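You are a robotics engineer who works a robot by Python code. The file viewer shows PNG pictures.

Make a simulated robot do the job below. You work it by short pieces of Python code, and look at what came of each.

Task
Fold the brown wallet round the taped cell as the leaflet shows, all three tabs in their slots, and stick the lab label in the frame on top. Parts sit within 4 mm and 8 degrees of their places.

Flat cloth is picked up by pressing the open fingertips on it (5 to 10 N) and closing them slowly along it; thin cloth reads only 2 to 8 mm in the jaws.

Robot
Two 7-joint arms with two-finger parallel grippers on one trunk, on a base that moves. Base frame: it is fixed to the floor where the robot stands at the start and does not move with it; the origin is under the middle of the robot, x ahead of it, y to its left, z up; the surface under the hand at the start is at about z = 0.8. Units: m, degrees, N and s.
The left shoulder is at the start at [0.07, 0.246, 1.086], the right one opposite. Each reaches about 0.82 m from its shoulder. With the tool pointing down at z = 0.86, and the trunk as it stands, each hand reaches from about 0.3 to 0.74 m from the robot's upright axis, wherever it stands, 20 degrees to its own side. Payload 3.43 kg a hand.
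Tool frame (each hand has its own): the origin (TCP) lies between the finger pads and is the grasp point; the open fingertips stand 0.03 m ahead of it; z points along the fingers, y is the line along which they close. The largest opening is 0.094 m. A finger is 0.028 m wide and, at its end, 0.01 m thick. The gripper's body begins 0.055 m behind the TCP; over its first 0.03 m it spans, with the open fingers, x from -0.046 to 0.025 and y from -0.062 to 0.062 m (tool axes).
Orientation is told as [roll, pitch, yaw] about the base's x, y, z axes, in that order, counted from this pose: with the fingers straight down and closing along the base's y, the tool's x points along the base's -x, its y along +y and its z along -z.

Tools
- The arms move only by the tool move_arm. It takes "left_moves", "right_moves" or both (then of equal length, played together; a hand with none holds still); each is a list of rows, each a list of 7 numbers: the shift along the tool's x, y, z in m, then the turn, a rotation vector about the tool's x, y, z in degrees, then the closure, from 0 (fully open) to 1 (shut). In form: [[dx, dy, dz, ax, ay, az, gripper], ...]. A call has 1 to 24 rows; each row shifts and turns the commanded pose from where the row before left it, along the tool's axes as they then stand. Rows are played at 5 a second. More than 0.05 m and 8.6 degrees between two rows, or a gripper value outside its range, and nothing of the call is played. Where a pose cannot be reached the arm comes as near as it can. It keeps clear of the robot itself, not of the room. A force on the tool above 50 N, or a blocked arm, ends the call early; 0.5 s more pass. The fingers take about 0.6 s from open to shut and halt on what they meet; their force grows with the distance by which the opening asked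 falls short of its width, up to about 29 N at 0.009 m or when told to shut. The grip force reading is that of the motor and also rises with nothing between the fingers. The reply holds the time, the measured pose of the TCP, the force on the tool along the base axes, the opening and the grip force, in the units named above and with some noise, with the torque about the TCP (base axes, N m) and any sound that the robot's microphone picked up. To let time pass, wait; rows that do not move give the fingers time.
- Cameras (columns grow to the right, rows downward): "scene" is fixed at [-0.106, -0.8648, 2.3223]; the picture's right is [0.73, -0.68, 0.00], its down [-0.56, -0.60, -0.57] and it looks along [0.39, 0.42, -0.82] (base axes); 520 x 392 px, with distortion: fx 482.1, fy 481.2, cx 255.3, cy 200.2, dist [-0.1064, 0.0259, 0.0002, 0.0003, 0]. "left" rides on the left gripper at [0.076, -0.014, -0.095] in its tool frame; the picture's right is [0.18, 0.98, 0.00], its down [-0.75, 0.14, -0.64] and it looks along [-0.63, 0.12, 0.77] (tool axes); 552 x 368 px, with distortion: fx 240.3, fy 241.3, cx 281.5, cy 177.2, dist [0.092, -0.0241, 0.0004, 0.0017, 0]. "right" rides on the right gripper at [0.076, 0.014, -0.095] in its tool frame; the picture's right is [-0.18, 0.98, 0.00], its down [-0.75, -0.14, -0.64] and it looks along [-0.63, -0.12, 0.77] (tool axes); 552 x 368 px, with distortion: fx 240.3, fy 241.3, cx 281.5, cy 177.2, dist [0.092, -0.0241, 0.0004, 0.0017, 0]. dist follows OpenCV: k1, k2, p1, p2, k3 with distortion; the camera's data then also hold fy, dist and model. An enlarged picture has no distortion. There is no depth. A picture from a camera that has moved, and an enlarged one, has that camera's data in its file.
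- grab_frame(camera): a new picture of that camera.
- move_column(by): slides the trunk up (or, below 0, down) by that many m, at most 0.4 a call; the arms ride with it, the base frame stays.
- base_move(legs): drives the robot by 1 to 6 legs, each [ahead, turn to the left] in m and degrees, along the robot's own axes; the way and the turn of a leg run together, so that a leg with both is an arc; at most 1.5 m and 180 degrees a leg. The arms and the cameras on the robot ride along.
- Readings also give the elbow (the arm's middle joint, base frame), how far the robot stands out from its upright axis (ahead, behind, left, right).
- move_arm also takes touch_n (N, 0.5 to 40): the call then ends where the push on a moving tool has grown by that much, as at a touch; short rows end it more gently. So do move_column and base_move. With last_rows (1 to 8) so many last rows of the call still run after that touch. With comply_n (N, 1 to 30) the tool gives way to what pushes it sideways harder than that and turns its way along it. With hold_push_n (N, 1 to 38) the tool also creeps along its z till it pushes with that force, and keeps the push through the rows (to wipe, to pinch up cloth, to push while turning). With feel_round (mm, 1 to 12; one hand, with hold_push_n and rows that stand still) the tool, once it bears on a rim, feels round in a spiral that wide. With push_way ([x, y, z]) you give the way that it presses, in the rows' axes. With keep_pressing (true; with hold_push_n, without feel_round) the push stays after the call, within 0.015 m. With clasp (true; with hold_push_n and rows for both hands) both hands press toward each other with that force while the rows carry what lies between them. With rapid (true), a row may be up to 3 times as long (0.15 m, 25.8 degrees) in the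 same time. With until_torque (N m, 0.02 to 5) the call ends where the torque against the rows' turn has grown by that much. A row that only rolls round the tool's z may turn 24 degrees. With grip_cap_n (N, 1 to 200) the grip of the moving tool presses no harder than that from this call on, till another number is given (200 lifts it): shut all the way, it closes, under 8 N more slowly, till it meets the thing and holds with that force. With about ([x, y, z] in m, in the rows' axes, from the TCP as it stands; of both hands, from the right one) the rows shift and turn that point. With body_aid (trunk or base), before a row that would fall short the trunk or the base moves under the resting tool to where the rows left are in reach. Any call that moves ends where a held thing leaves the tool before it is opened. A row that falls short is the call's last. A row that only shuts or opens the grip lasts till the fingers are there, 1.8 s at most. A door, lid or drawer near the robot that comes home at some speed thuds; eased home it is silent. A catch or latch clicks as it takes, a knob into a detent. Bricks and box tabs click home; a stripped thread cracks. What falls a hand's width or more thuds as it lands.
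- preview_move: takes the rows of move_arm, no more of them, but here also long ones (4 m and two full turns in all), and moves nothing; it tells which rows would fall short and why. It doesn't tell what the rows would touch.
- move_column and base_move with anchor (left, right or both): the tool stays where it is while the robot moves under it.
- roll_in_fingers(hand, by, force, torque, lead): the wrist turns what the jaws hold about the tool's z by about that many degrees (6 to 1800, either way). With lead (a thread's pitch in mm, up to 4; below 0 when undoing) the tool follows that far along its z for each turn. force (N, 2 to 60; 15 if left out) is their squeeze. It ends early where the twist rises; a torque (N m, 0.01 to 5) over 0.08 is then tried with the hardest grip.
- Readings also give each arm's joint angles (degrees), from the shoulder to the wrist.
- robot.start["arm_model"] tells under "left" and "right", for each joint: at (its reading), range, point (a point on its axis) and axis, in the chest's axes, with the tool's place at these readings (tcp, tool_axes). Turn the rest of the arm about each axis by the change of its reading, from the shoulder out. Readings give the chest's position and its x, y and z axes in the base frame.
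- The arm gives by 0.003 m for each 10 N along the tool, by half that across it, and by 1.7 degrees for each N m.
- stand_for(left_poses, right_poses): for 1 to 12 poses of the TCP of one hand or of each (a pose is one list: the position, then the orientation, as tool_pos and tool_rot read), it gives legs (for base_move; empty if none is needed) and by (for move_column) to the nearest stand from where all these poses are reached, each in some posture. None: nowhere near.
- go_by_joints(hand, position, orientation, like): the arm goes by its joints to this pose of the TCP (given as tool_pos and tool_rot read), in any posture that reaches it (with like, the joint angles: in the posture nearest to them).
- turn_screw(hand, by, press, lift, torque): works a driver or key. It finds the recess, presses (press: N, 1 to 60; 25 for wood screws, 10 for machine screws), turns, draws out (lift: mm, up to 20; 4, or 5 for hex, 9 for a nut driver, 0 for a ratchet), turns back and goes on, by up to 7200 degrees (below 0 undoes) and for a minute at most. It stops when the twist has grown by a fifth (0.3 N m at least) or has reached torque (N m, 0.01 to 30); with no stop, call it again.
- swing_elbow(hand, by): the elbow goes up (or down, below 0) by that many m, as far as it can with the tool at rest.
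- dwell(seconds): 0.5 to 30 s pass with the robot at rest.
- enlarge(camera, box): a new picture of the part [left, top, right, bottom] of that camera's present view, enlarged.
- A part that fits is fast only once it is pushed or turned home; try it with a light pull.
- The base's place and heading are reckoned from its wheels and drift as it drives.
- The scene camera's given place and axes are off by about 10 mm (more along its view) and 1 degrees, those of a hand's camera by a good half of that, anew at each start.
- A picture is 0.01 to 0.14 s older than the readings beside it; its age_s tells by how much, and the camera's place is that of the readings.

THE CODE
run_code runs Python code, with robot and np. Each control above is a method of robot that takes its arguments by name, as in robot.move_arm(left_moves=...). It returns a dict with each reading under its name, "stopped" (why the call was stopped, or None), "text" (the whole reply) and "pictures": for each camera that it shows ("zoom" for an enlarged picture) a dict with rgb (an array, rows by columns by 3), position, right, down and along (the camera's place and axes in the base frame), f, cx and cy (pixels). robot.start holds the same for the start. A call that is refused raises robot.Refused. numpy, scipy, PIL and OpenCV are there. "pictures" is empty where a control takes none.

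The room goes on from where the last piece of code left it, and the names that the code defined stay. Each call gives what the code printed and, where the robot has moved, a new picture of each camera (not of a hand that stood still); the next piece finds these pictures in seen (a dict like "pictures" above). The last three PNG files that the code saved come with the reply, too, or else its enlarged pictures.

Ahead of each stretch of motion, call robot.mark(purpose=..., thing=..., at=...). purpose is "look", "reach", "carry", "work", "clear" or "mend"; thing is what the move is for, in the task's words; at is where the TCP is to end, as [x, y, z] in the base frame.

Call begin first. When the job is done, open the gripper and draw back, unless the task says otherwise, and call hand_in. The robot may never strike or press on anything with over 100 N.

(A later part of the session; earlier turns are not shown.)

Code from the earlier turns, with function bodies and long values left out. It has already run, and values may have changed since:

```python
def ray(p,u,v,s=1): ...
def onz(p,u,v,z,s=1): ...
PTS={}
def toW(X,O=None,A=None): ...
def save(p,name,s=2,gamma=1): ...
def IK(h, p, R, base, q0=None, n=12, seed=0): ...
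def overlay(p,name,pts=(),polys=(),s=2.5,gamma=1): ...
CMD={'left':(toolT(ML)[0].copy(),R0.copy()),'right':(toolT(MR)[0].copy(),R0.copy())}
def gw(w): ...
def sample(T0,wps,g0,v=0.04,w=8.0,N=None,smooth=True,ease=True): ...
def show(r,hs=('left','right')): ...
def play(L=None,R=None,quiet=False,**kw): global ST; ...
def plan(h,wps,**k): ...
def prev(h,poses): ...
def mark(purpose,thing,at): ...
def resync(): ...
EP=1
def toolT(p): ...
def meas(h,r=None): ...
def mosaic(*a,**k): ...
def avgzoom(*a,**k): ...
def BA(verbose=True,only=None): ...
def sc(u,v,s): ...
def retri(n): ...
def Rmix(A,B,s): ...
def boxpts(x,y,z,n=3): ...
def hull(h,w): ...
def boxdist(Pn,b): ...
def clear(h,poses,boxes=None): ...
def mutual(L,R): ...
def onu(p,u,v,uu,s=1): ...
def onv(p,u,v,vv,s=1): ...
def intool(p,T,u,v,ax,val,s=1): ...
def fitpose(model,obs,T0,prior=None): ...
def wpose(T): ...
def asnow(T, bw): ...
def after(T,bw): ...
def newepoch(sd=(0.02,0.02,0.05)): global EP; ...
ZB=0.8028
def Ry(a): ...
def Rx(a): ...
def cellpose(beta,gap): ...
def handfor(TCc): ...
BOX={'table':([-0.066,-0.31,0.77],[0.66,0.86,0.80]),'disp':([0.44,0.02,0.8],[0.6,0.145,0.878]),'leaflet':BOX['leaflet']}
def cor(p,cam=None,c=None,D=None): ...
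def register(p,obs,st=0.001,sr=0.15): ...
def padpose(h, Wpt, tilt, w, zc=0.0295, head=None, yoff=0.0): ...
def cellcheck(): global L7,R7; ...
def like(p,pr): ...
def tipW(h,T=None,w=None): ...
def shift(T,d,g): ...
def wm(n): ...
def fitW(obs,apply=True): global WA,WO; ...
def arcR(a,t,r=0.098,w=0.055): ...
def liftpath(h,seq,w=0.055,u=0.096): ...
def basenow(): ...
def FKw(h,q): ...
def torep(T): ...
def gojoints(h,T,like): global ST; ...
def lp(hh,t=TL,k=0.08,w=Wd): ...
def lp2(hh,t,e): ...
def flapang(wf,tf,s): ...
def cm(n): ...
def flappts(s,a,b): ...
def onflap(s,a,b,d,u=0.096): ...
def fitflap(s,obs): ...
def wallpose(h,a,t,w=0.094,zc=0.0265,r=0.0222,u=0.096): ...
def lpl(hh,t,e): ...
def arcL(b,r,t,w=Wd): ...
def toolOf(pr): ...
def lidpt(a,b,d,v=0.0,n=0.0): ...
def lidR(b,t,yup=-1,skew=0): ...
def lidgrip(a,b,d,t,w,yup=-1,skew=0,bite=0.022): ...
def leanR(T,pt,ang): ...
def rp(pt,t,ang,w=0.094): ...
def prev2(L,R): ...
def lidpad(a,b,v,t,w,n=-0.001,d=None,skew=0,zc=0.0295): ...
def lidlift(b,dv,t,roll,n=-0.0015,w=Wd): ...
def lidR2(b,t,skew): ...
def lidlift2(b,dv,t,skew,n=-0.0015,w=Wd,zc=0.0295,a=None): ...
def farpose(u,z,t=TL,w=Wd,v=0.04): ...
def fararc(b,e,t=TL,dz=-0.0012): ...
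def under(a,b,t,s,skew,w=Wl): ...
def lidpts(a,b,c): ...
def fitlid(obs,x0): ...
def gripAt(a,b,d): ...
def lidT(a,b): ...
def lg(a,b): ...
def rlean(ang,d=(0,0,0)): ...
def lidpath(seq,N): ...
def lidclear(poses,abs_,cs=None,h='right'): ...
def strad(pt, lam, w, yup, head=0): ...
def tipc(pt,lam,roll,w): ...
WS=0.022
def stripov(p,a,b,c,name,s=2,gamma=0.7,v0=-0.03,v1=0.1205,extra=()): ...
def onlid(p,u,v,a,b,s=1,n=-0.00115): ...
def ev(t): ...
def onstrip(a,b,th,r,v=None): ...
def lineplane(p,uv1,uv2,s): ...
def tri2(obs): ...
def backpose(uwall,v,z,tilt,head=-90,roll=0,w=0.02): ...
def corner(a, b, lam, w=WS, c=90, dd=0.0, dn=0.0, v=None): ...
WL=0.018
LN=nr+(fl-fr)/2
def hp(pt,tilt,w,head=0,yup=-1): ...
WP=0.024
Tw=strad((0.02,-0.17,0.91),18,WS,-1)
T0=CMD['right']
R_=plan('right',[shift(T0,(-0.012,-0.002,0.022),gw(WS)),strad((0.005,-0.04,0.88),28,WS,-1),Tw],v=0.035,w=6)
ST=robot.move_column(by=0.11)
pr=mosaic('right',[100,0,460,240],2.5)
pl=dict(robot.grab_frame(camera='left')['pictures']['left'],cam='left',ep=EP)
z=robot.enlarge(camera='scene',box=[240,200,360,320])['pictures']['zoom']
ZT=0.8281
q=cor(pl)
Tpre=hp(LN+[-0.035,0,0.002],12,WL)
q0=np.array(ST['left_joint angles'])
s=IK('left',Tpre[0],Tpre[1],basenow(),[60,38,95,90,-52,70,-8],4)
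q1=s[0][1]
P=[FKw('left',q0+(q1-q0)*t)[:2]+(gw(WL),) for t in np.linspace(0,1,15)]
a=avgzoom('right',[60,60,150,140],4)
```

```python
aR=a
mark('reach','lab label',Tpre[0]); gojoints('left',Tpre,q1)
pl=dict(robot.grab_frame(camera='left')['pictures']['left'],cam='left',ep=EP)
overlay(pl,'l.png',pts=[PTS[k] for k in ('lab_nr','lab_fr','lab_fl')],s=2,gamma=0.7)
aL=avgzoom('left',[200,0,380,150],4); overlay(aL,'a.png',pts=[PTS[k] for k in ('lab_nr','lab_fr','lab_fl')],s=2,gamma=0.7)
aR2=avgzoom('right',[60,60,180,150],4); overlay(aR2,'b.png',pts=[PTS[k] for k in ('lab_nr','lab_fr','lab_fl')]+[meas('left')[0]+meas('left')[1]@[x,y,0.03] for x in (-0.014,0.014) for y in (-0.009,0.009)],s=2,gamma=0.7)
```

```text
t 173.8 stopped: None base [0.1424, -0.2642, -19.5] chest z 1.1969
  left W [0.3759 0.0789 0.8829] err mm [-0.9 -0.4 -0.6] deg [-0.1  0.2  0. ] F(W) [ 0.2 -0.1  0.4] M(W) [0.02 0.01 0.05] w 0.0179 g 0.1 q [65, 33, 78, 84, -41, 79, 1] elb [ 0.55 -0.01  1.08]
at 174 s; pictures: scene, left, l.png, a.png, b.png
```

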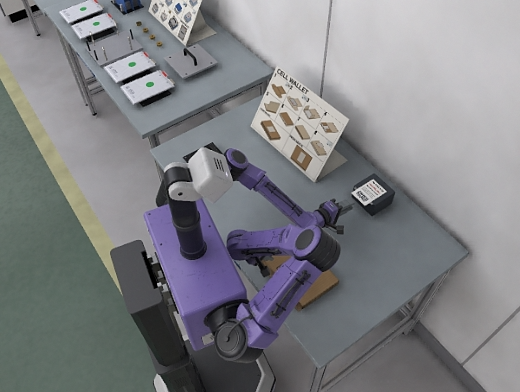

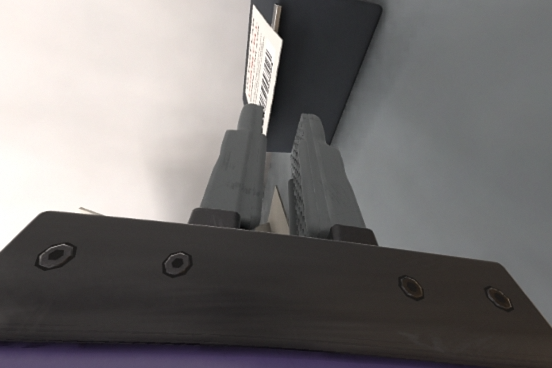

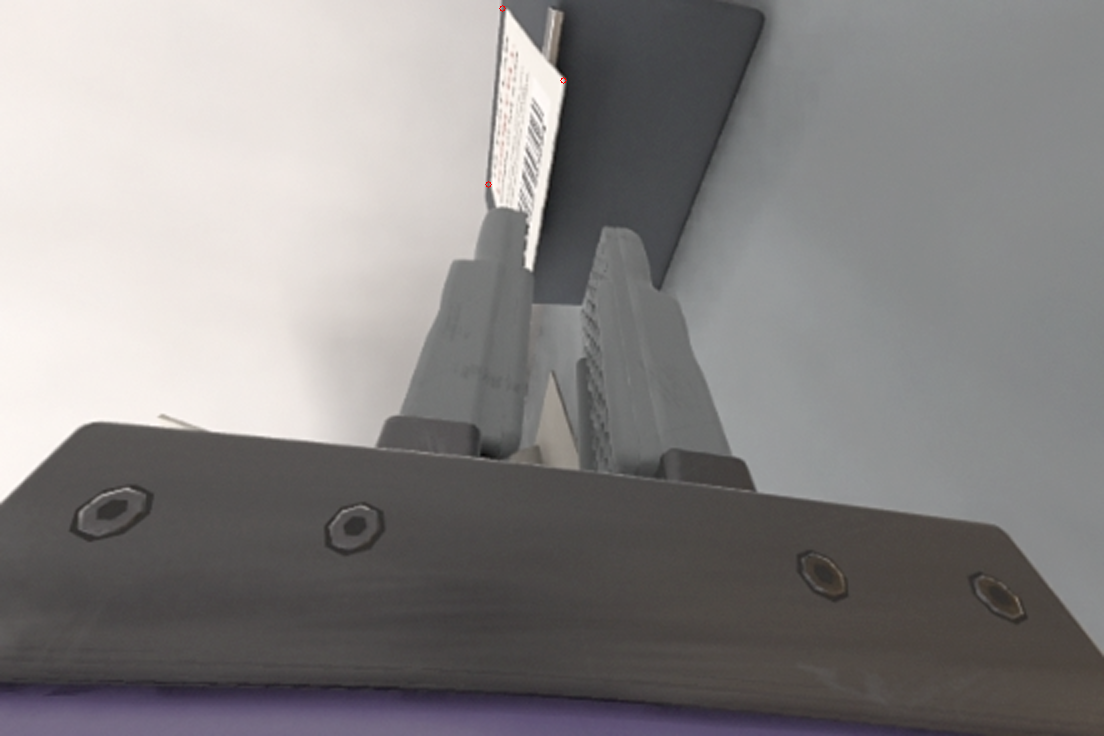

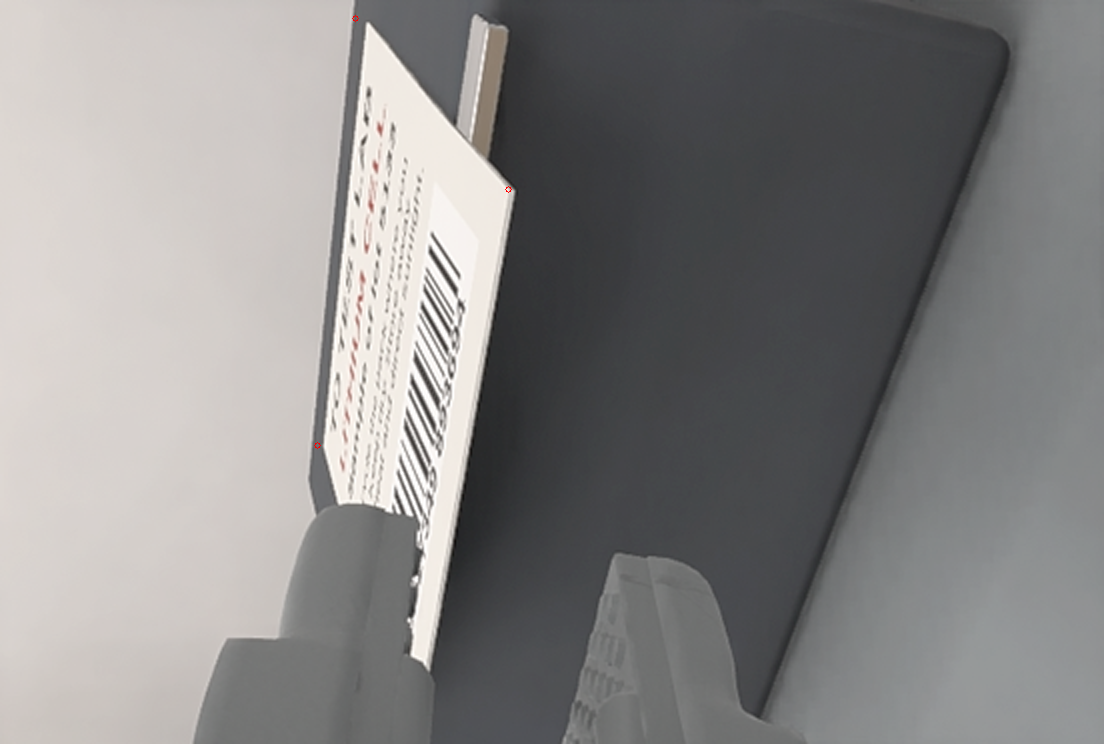

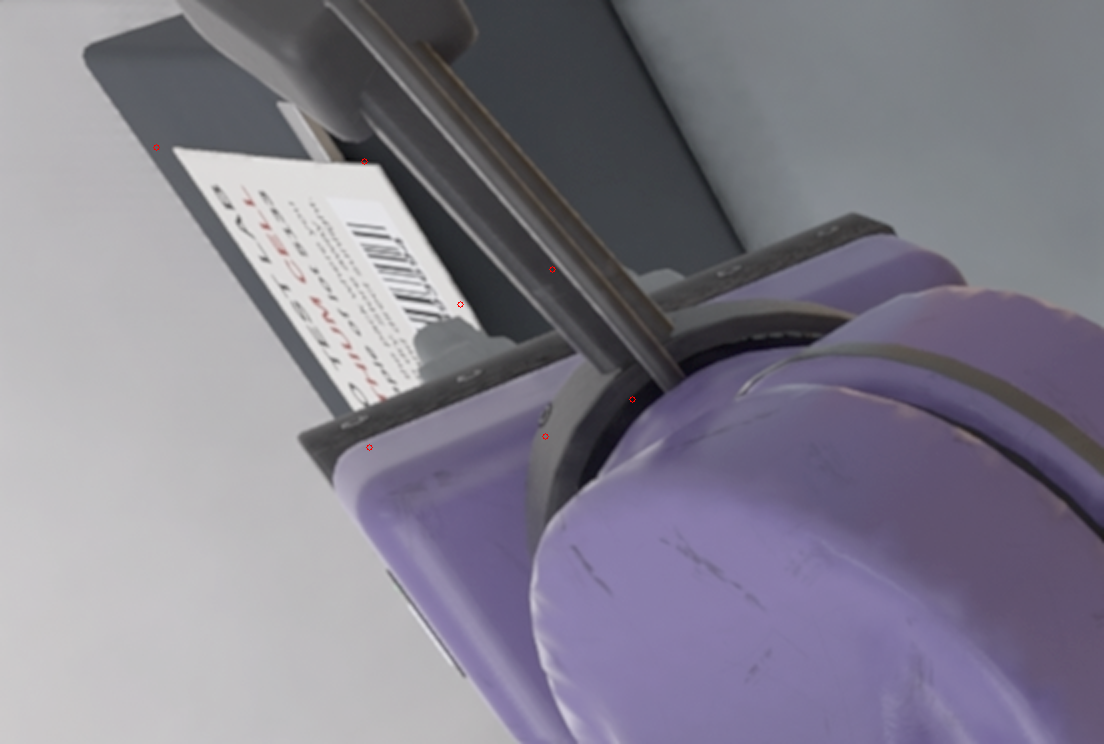

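```python
zs=avgzoom('scene',[345,170,400,220],6); overlay(zs,'z.png',pts=[PTS[k] for k in ('lab_nr','lab_fr','lab_fl')]+[meas('left')[0]+meas('left')[1]@[x,y,0.03] for x in (-0.014,0.014) for y in (-0.009,0.009)],s=2,gamma=0.8)
q=cor(aL); print('cam',toW(q['position']))
print('nr',onv(q,511,193,0.0418,2),'fr',onv(q,367,22,0.0415,2),'fl',onv(q,324,445,0.1168,2),'edge at lip',onv(q,470,143,0.0418,2),'lip back',onv(q,456,125,0.0418,2))
print('near edge',onu(q,425,655,0.4411,2))
print('disp bottom',toW(onz(q,1009,55,0.8,2)),toW(onz(q,765,715,0.8,2)))
for z in (0.874,0.875,0.876): print('lip',toW(onz(q,491,24,z,2)),toW(onz(q,473,16,z,2)))
print(tri2([(aL,511,193,2),(aR,488,182,2)]),tri2([(aL,491,24,2),(aR,391,112,2)]),tri2([(aL,367,22,2),(aR,256,163,2)]))
```

```text
cam [0.2952 0.0138 0.9131]
nr [0.4399 0.0418 0.8754] fr [0.5528 0.0415 0.8762] fl [0.5549 0.1168 0.876 ] edge at lip [0.4634 0.0418 0.8753] lip back [0.4735 0.0418 0.8752]
near edge [0.4411 0.0992 0.8759]
disp bottom [0.4782 0.0224 0.8   ] [0.4765 0.1285 0.8   ]
lip [0.4678 0.0301 0.874 ] [0.4784 0.0307 0.874 ]
lip [0.4634 0.0297 0.875 ] [0.4737 0.0302 0.875 ]
lip [0.459  0.0293 0.876 ] [0.469  0.0298 0.876 ]
(array([0.4381, 0.0422, 0.8753]), [array([4.3, 8.3]), array([-6.3, -2.8])]) (array([0.4479, 0.0288, 0.8787]), [array([-3.3,  5.9]), array([-1.1, -4. ])]) (array([0.5459, 0.0413, 0.8773]), [array([-0.8,  3.3]), array([-1.7, -2.8])])
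at 174 s; pictures: z.png
```

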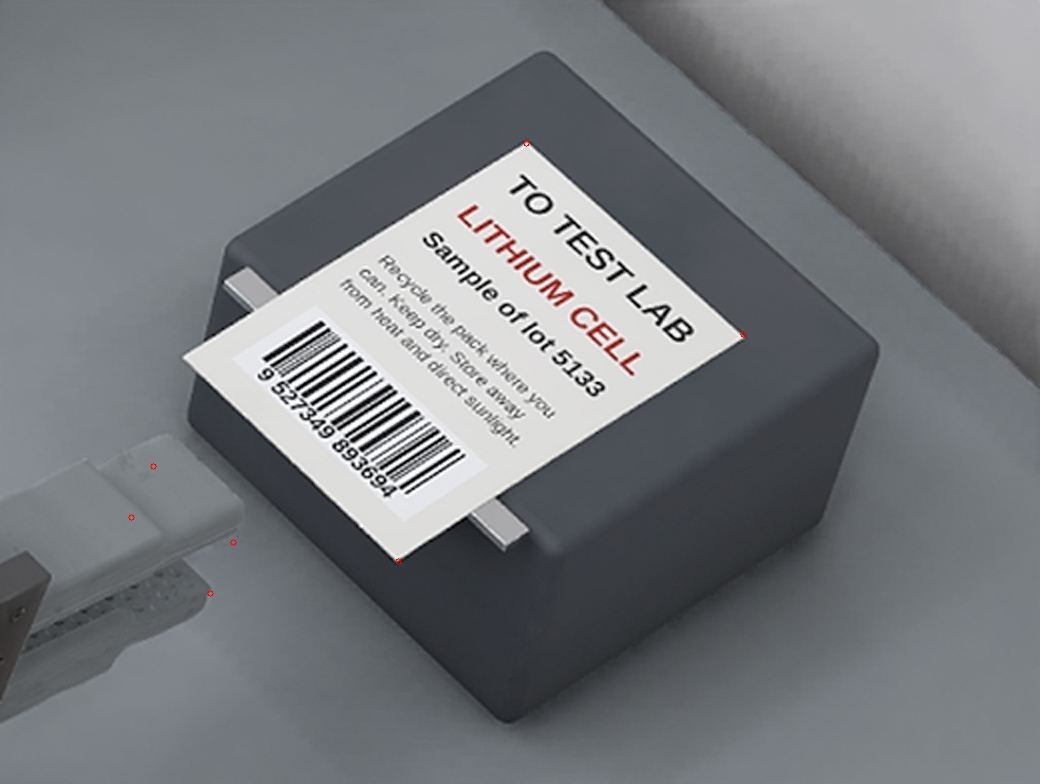

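```python
Tpick=hp([0.4575,0.0794,0.875],2,WL)
Tw=strad((0.128,-0.03,0.995),0,WS,-1)
L_=plan('left',[hp([0.435,0.0794,0.8755],5,WL),Tpick],N=8); R_=plan('right',[Tw],N=8)
ok=prev2(L_,R_); mutual(L_,R_); clear('left',L_,{k:BOX[k] for k in ('wal','table')})
C_=sample(Tpick,[hp([0.42,0.079,0.895],8,0),hp([0.25,0.045,0.895],12,0),hp([0.06,0,0.875],15,0)],1.0,v=0.04,w=6); mutual(C_,[Tw]*len(C_)); clear('left',C_,{k:BOX[k] for k in ('wal','table')})
prev2(L_+C_+[hp([0.055,0,0.842],12,0),hp([0.01,0,0.85],12,0)],R_+[Tw]*(len(C_)+2))
if ok:
    mark('reach','lab label',Tpick[0]); r=play(L=L_,R=R_)
    aL2=avgzoom('left',[200,0,440,200],3); overlay(aL2,'a.png',pts=[PTS[k] for k in ('lab_nr','lab_fr','lab_fl')],s=2,gamma=0.7)
    zs2=avgzoom('scene',[345,170,400,220],3); save(zs2,'z.png',2,0.8)
```

```text
8 rows: every row is in reach
hands apart (0.0873, 2, 'wrist', 'f-')
wal {'wrist': (28.3, 4)}
table {'body': (31.0, 7), 'wrist': (37.0, 7)}
hands apart (0.0407, 6, 'cam', 'f+')
wal {'f+': (36.3, 12), 'body': (27.8, 10), 'wrist': (37.0, 0)}
table {}
23 rows: every row is in reach
t 175.9 stopped: None base [0.1424, -0.2642, -19.5] chest z 1.1971
  left W [0.4283 0.0809 0.8755] err mm [ 0.9  1.4 -0.5] deg [-0.1  0.1  0.2] F(W) [-0.2  0.7  0.7] M(W) [0.02 0.   0.02] w 0.0179 g 0.1 q [63, 24, 77, 64, -51, 73, 15] elb [ 0.55 -0.05  1.06]
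  right W [ 0.137  -0.0318  1.0286] err mm [-2.3 -1.5  3.6] deg [-0.1 -0.1  0.1] F(W) [-1.   1.3 -0.9] M(W) [-0.03  0.03 -0.01] w 0.0216 g 0.0 q [113, 13, 70, 96, -43, -88, 0] elb [ 0.37 -0.65  1.3 ]
  > left joints allow a turn about the tool's z of: [240.0, -170.0]
  > right joints allow a turn about the tool's z of: [200.0, -210.0]
at 176 s; pictures: scene, right, left, a.png, z.png
```

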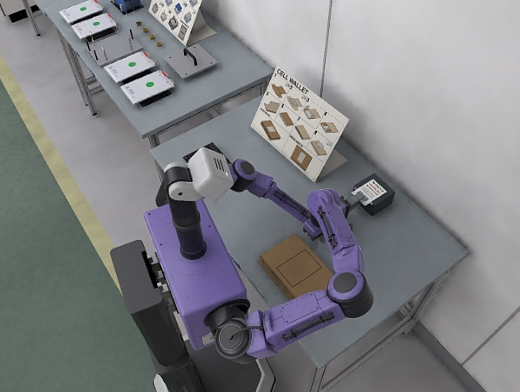

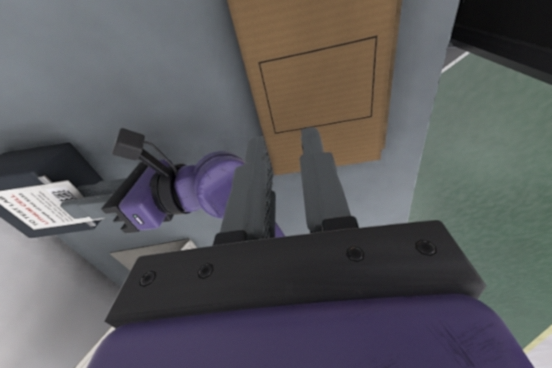

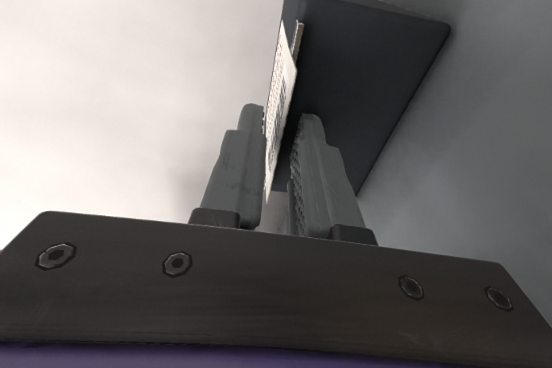

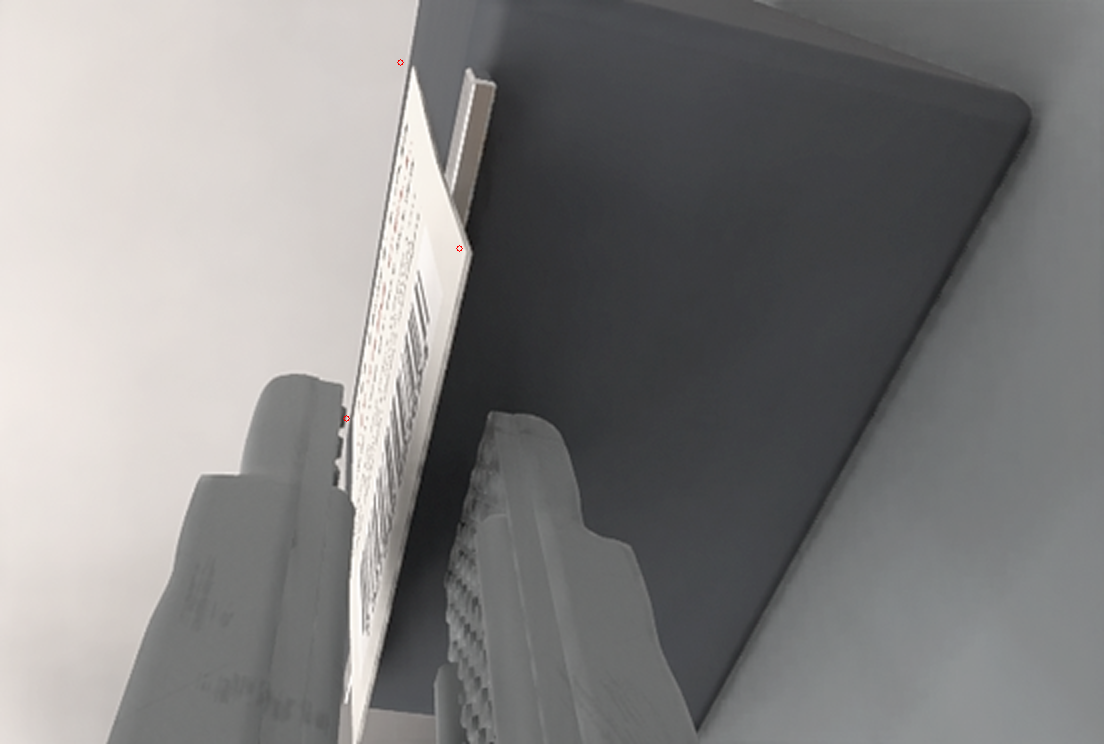

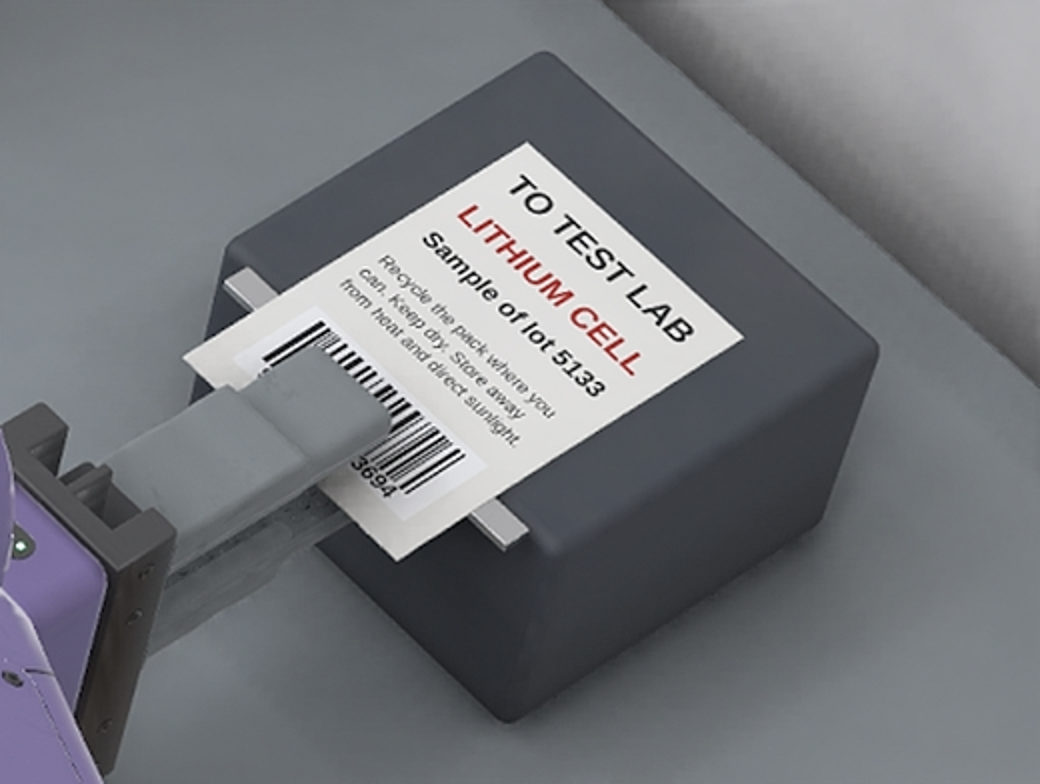

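```python
def intool(p,u,v,s,ax,val):
    T=toolT(p); o,d=ray(cor(p),u,v,s); o=T[1].T@(o-T[0]); d=T[1].T@d; return o+d*(val-o[ax])/d[ax]
print(aL2.get('cam'), intool(aL2,469,250,2,0,0.0385), intool(aL2,414,66,2,0,0.0385), intool(aL2,362,720,2,2,0.012))
print('tips',intool(aL2,343,383,2,2,0.03),intool(aL2,491,412,2,2,0.03))
fR=avgzoom('right',[210,0,450,180],5); save(fR,'b.png',2,0.8)
zs3=avgzoom('scene',[252,228,348,308],6); save(zs3,'z.png',2,0.7)
```

```text
left [ 0.0385 -0.0001  0.0094] [ 0.0385 -0.0047  0.1227] [-0.0295 -0.0001  0.012 ]
tips [ 0.0135 -0.0101  0.03  ] [0.0132 0.0101 0.03  ]
at 176 s; pictures: b.png, z.png
```

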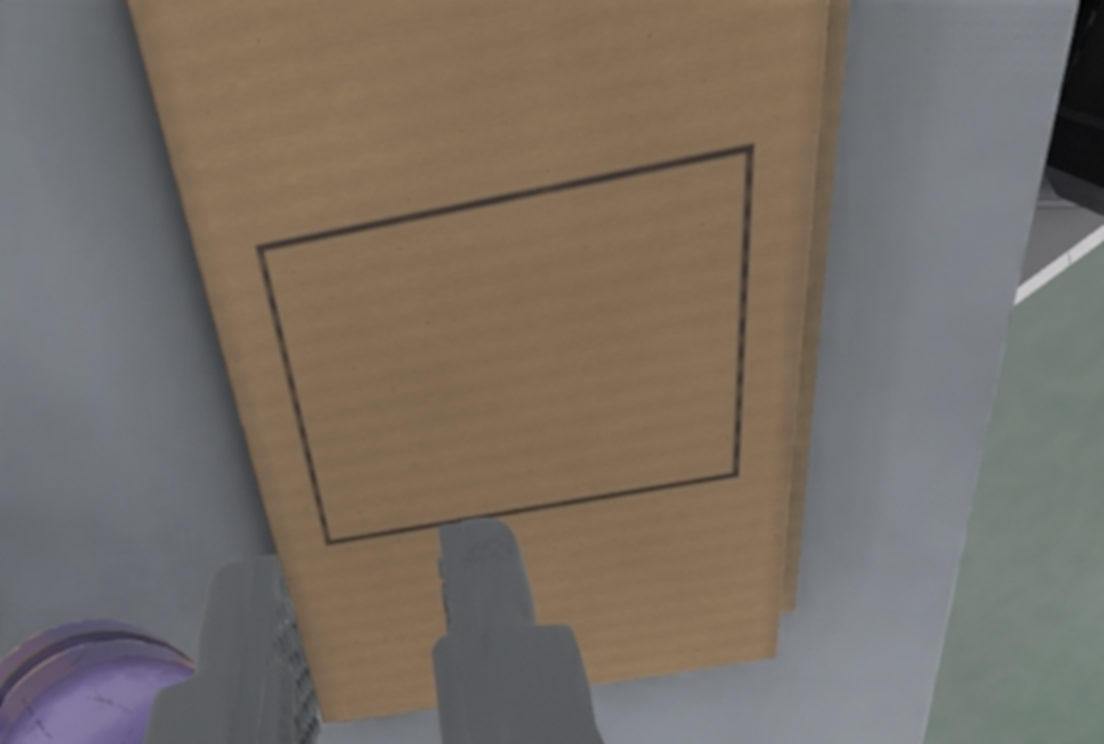

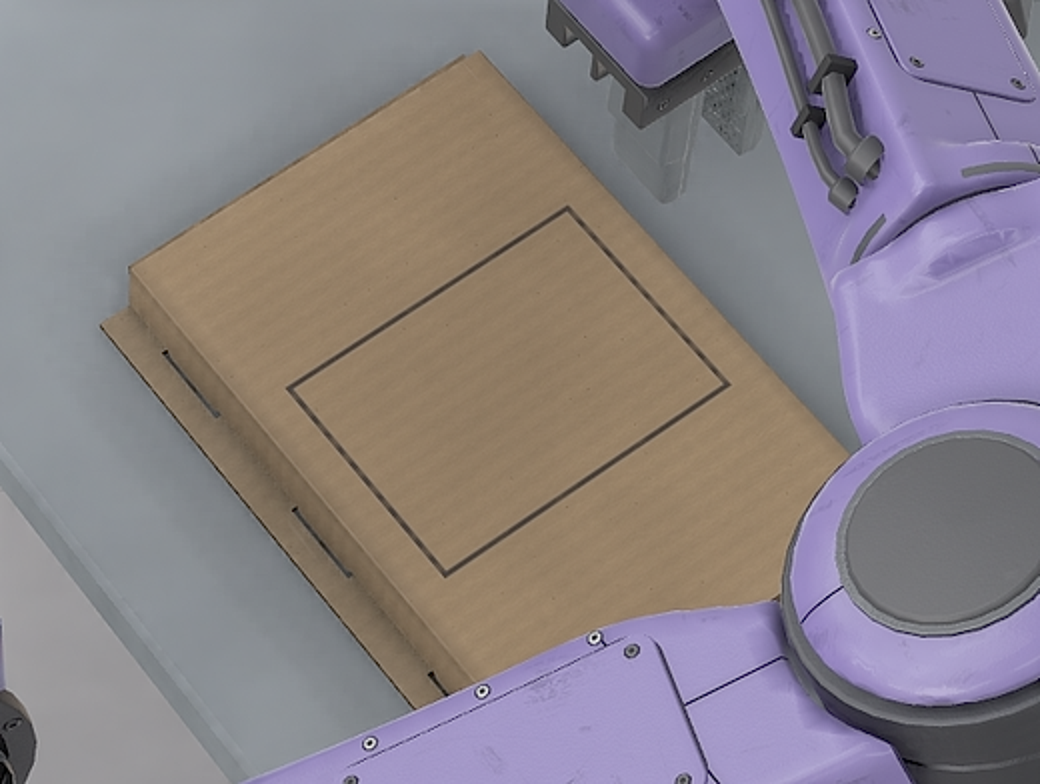

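```python
q=cor(fR); FRM={k:toW(onz(q,u,v,ZT,2)) for k,(u,v) in dict(nr=(751,147),fr=(260,248),fl=(329,543),nl=(736,474)).items()}; print(FRM,np.mean(list(FRM.values()),0))
q=cor(zs3); F2={k:toW(onz(q,u,v,ZT,2)) for k,(u,v) in dict(nr=(446,574),fr=(728,384),fl=(568,208),nl=(289,388)).items()}; print(F2,np.mean(list(F2.values()),0))
q=cor(zs); print({k:toW(onz(q,u,v,0.8757,2)) for k,(u,v) in dict(nr=(397,560),fr=(743,337),fl=(527,142),nl=(182,357)).items()})
mark('reach','lab label',Tpick[0]); r=play(L=[CMD['left']+(1.0,)])
T0=CMD['left']; L_=[shift(T0,(-d,0,0.25*d),1.0) for d in (0.003,0.007,0.012,0.017,0.022)]
mark('carry','lab label',L_[-1][0]); r=play(L=L_,touch_n=7)
aL3=avgzoom('left',[200,0,440,200],3); save(aL3,'a.png',2,0.8)
zs4=avgzoom('scene',[345,170,400,220],3); save(zs4,'z.png',2,0.8)
```

```text
{'nr': array([ 0.0317, -0.0455,  0.8281]), 'fr': array([ 0.1617, -0.0454,  0.8281]), 'fl': array([0.1614, 0.0463, 0.8281]), 'nl': array([0.0318, 0.0464, 0.8281])} [0.0966 0.0004 0.8281]
{'nr': array([ 0.0336, -0.0441,  0.8281]), 'fr': array([ 0.1632, -0.0446,  0.8281]), 'fl': array([0.1632, 0.0472, 0.8281]), 'nl': array([0.0335, 0.0479, 0.8281])} [0.0984 0.0016 0.8281]
{'nr': array([0.4409, 0.0421, 0.8757]), 'fr': array([0.5554, 0.0418, 0.8757]), 'fl': array([0.5561, 0.1177, 0.8757]), 'nl': array([0.4412, 0.1181, 0.8757])}
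t 176.5 stopped: None base [0.1424, -0.2642, -19.5] chest z 1.1974
  left W [0.4277 0.0805 0.8778] err mm [0.3 1.1 1.8] deg [-0.1 -0.1  0. ] F(W) [ 0.1 -0.7  3.2] M(W) [ 0.11 -0.17  0.03] w 0.0002 g 28.1 q [63, 24, 77, 64, -51, 74, 14] elb [ 0.55 -0.05  1.06]
  > left joints allow a turn about the tool's z of: [240.0, -170.0]
t 177.7 stopped: stopped in row 3 (left hand): the force on the tool changed by as much as was asked; the commanded pose now lies on the row's line, as far along as the tool got base [0.1423, -0.2641, -19.5] chest z 1.1973
  left W [0.4253 0.0798 0.8765] err mm [0. 0. 0.] deg [0. 0. 0.] F(W) [ 0.  -0.1  1.4] M(W) [ 0.04 -0.05 -0.12] w 0.0002 g 29.1 q [63, 24, 77, 65, -51, 74, 14] elb [ 0.55 -0.05  1.06]
  > left joints allow a turn about the tool's z of: [240.0, -170.0]
  > stopped in row 3 (left hand): the force on the tool changed by as much as was asked; the commanded pose now lies on the row's line, as far along as the tool got
at 178 s; pictures: scene, left, a.png, z.png
```

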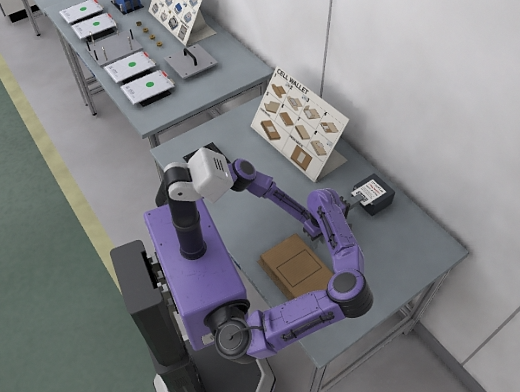

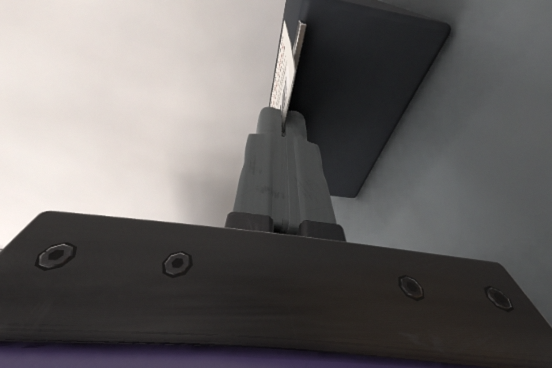

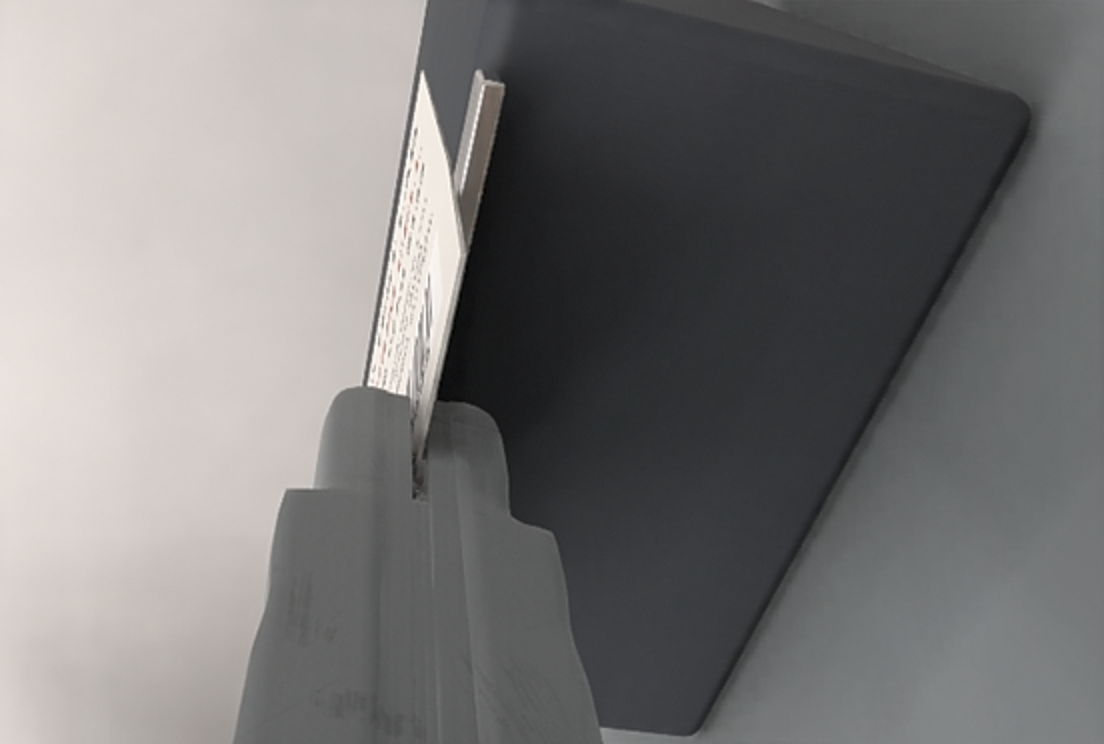

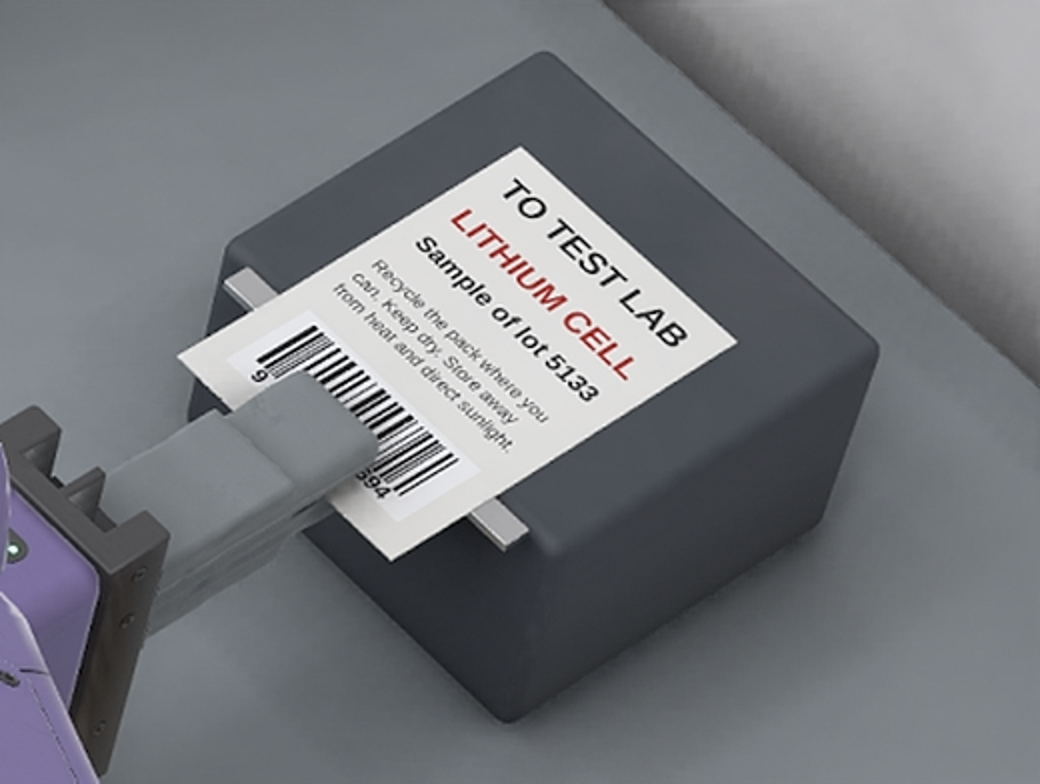

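```python
T0=(CMD['left'][0],Tpick[1]); L_=[shift(T0,(-d,0,0.5*d),1.0) for d in (0.003,0.007,0.011,0.016,0.021,0.026)]
mark('carry','lab label',L_[-1][0]); r=play(L=L_,touch_n=12)
aL3=avgzoom('left',[200,0,440,200],3); save(aL3,'a.png',2,0.8)
zs4=avgzoom('scene',[338,170,400,225],3); save(zs4,'z.png',2,0.8)
```

```text
t 179.3 stopped: None base [0.1424, -0.2641, -19.5] chest z 1.1971
  left W [0.4009 0.0795 0.89  ] err mm [ 1.5 -0.5  0.5] deg [-0.1  0.1  0.1] F(W) [ 0.9  0.2 -0.1] M(W) [ 0.    0.04 -0.03] w 0.0002 g 28.6 q [64, 28, 76, 75, -52, 80, 10] elb [ 0.55 -0.03  1.07]
  > left joints allow a turn about the tool's z of: [240.0, -170.0]
at 179 s; pictures: scene, left, a.png, z.png
```

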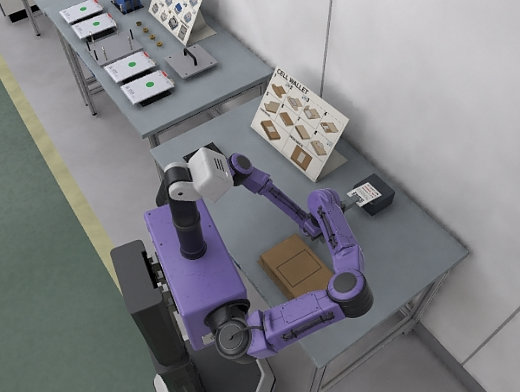

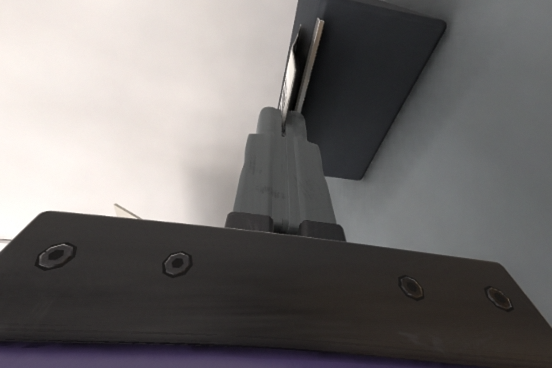

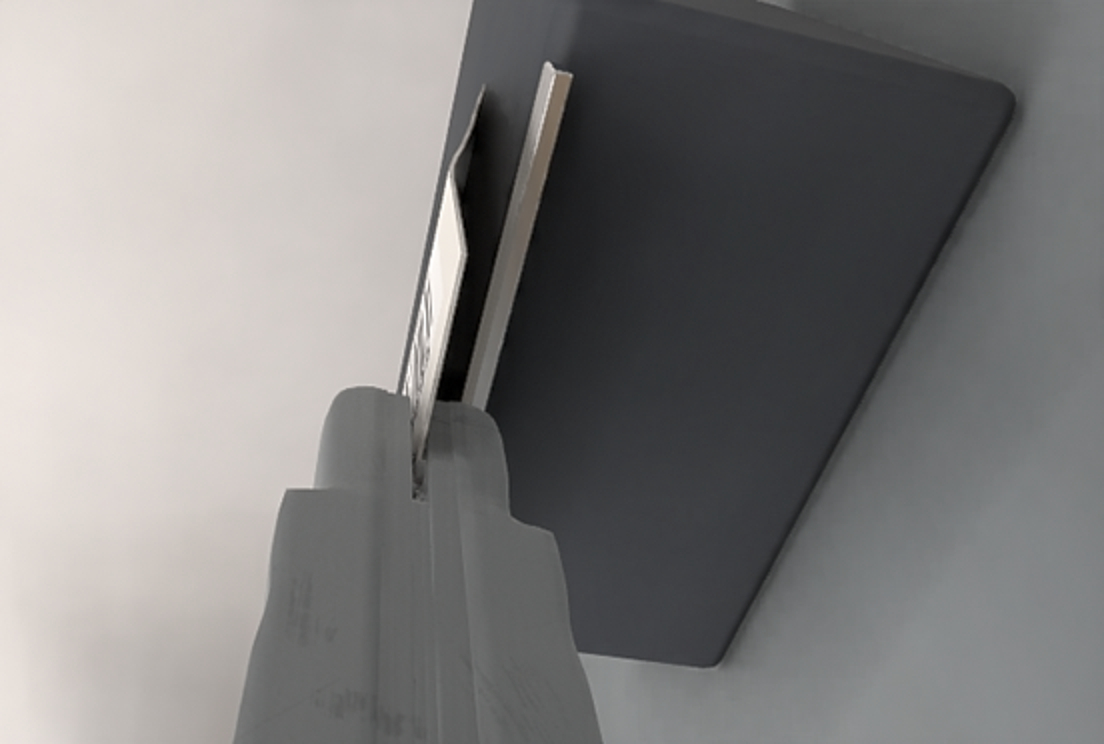

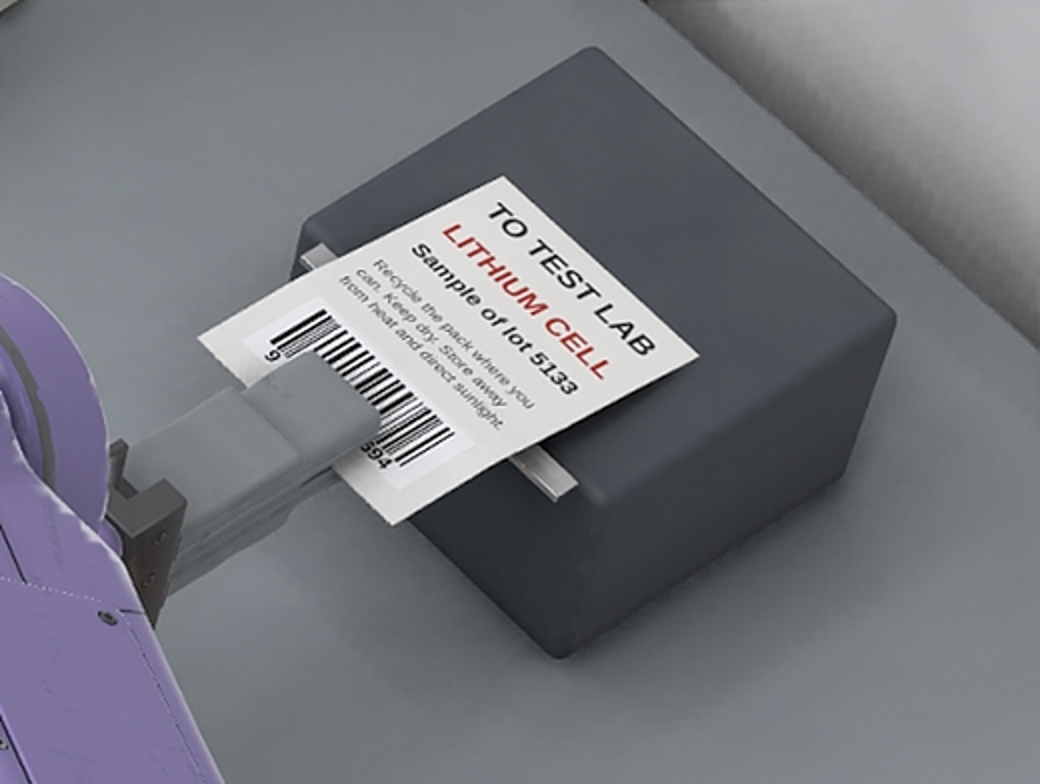

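```python
L_=plan('left',[hp([0.39,0.077,0.906],3,0),hp([0.29,0.058,0.912],4,0)],v=0.028,w=5)
r=prev('left',L_); mutual(L_,[Tw]*len(L_))
mark('carry','lab label',L_[-1][0]); r=play(L=L_)
aL4=avgzoom('left',[200,0,440,200],3); save(aL4,'a.png',2,0.8)
zs5=avgzoom('scene',[310,185,380,250],3); save(zs5,'z.png',2,0.8)
aR3=avgzoom('right',[20,60,260,240],3); save(aR3,'b.png',2,0.8)
```

```text
8 rows: every row is in reach
hands apart (0.0412, 7, 'cam', 'f-')
t 181.3 stopped: None base [0.1424, -0.2642, -19.5] chest z 1.1975
  left W [0.264  0.0562 0.9162] err mm [ 3.7 -2.3  2.1] deg [-0.2  0.   0.1] F(W) [0.7 0.6 0.2] M(W) [-0.02  0.02 -0.02] w 0.0002 g 29.3 q [63, 35, 73, 105, -63, 109, -12] elb [0.55 0.   1.08]
  > left joints allow a turn about the tool's z of: [220.0, -190.0]
at 181 s; pictures: scene, left, a.png, z.png, b.png
```

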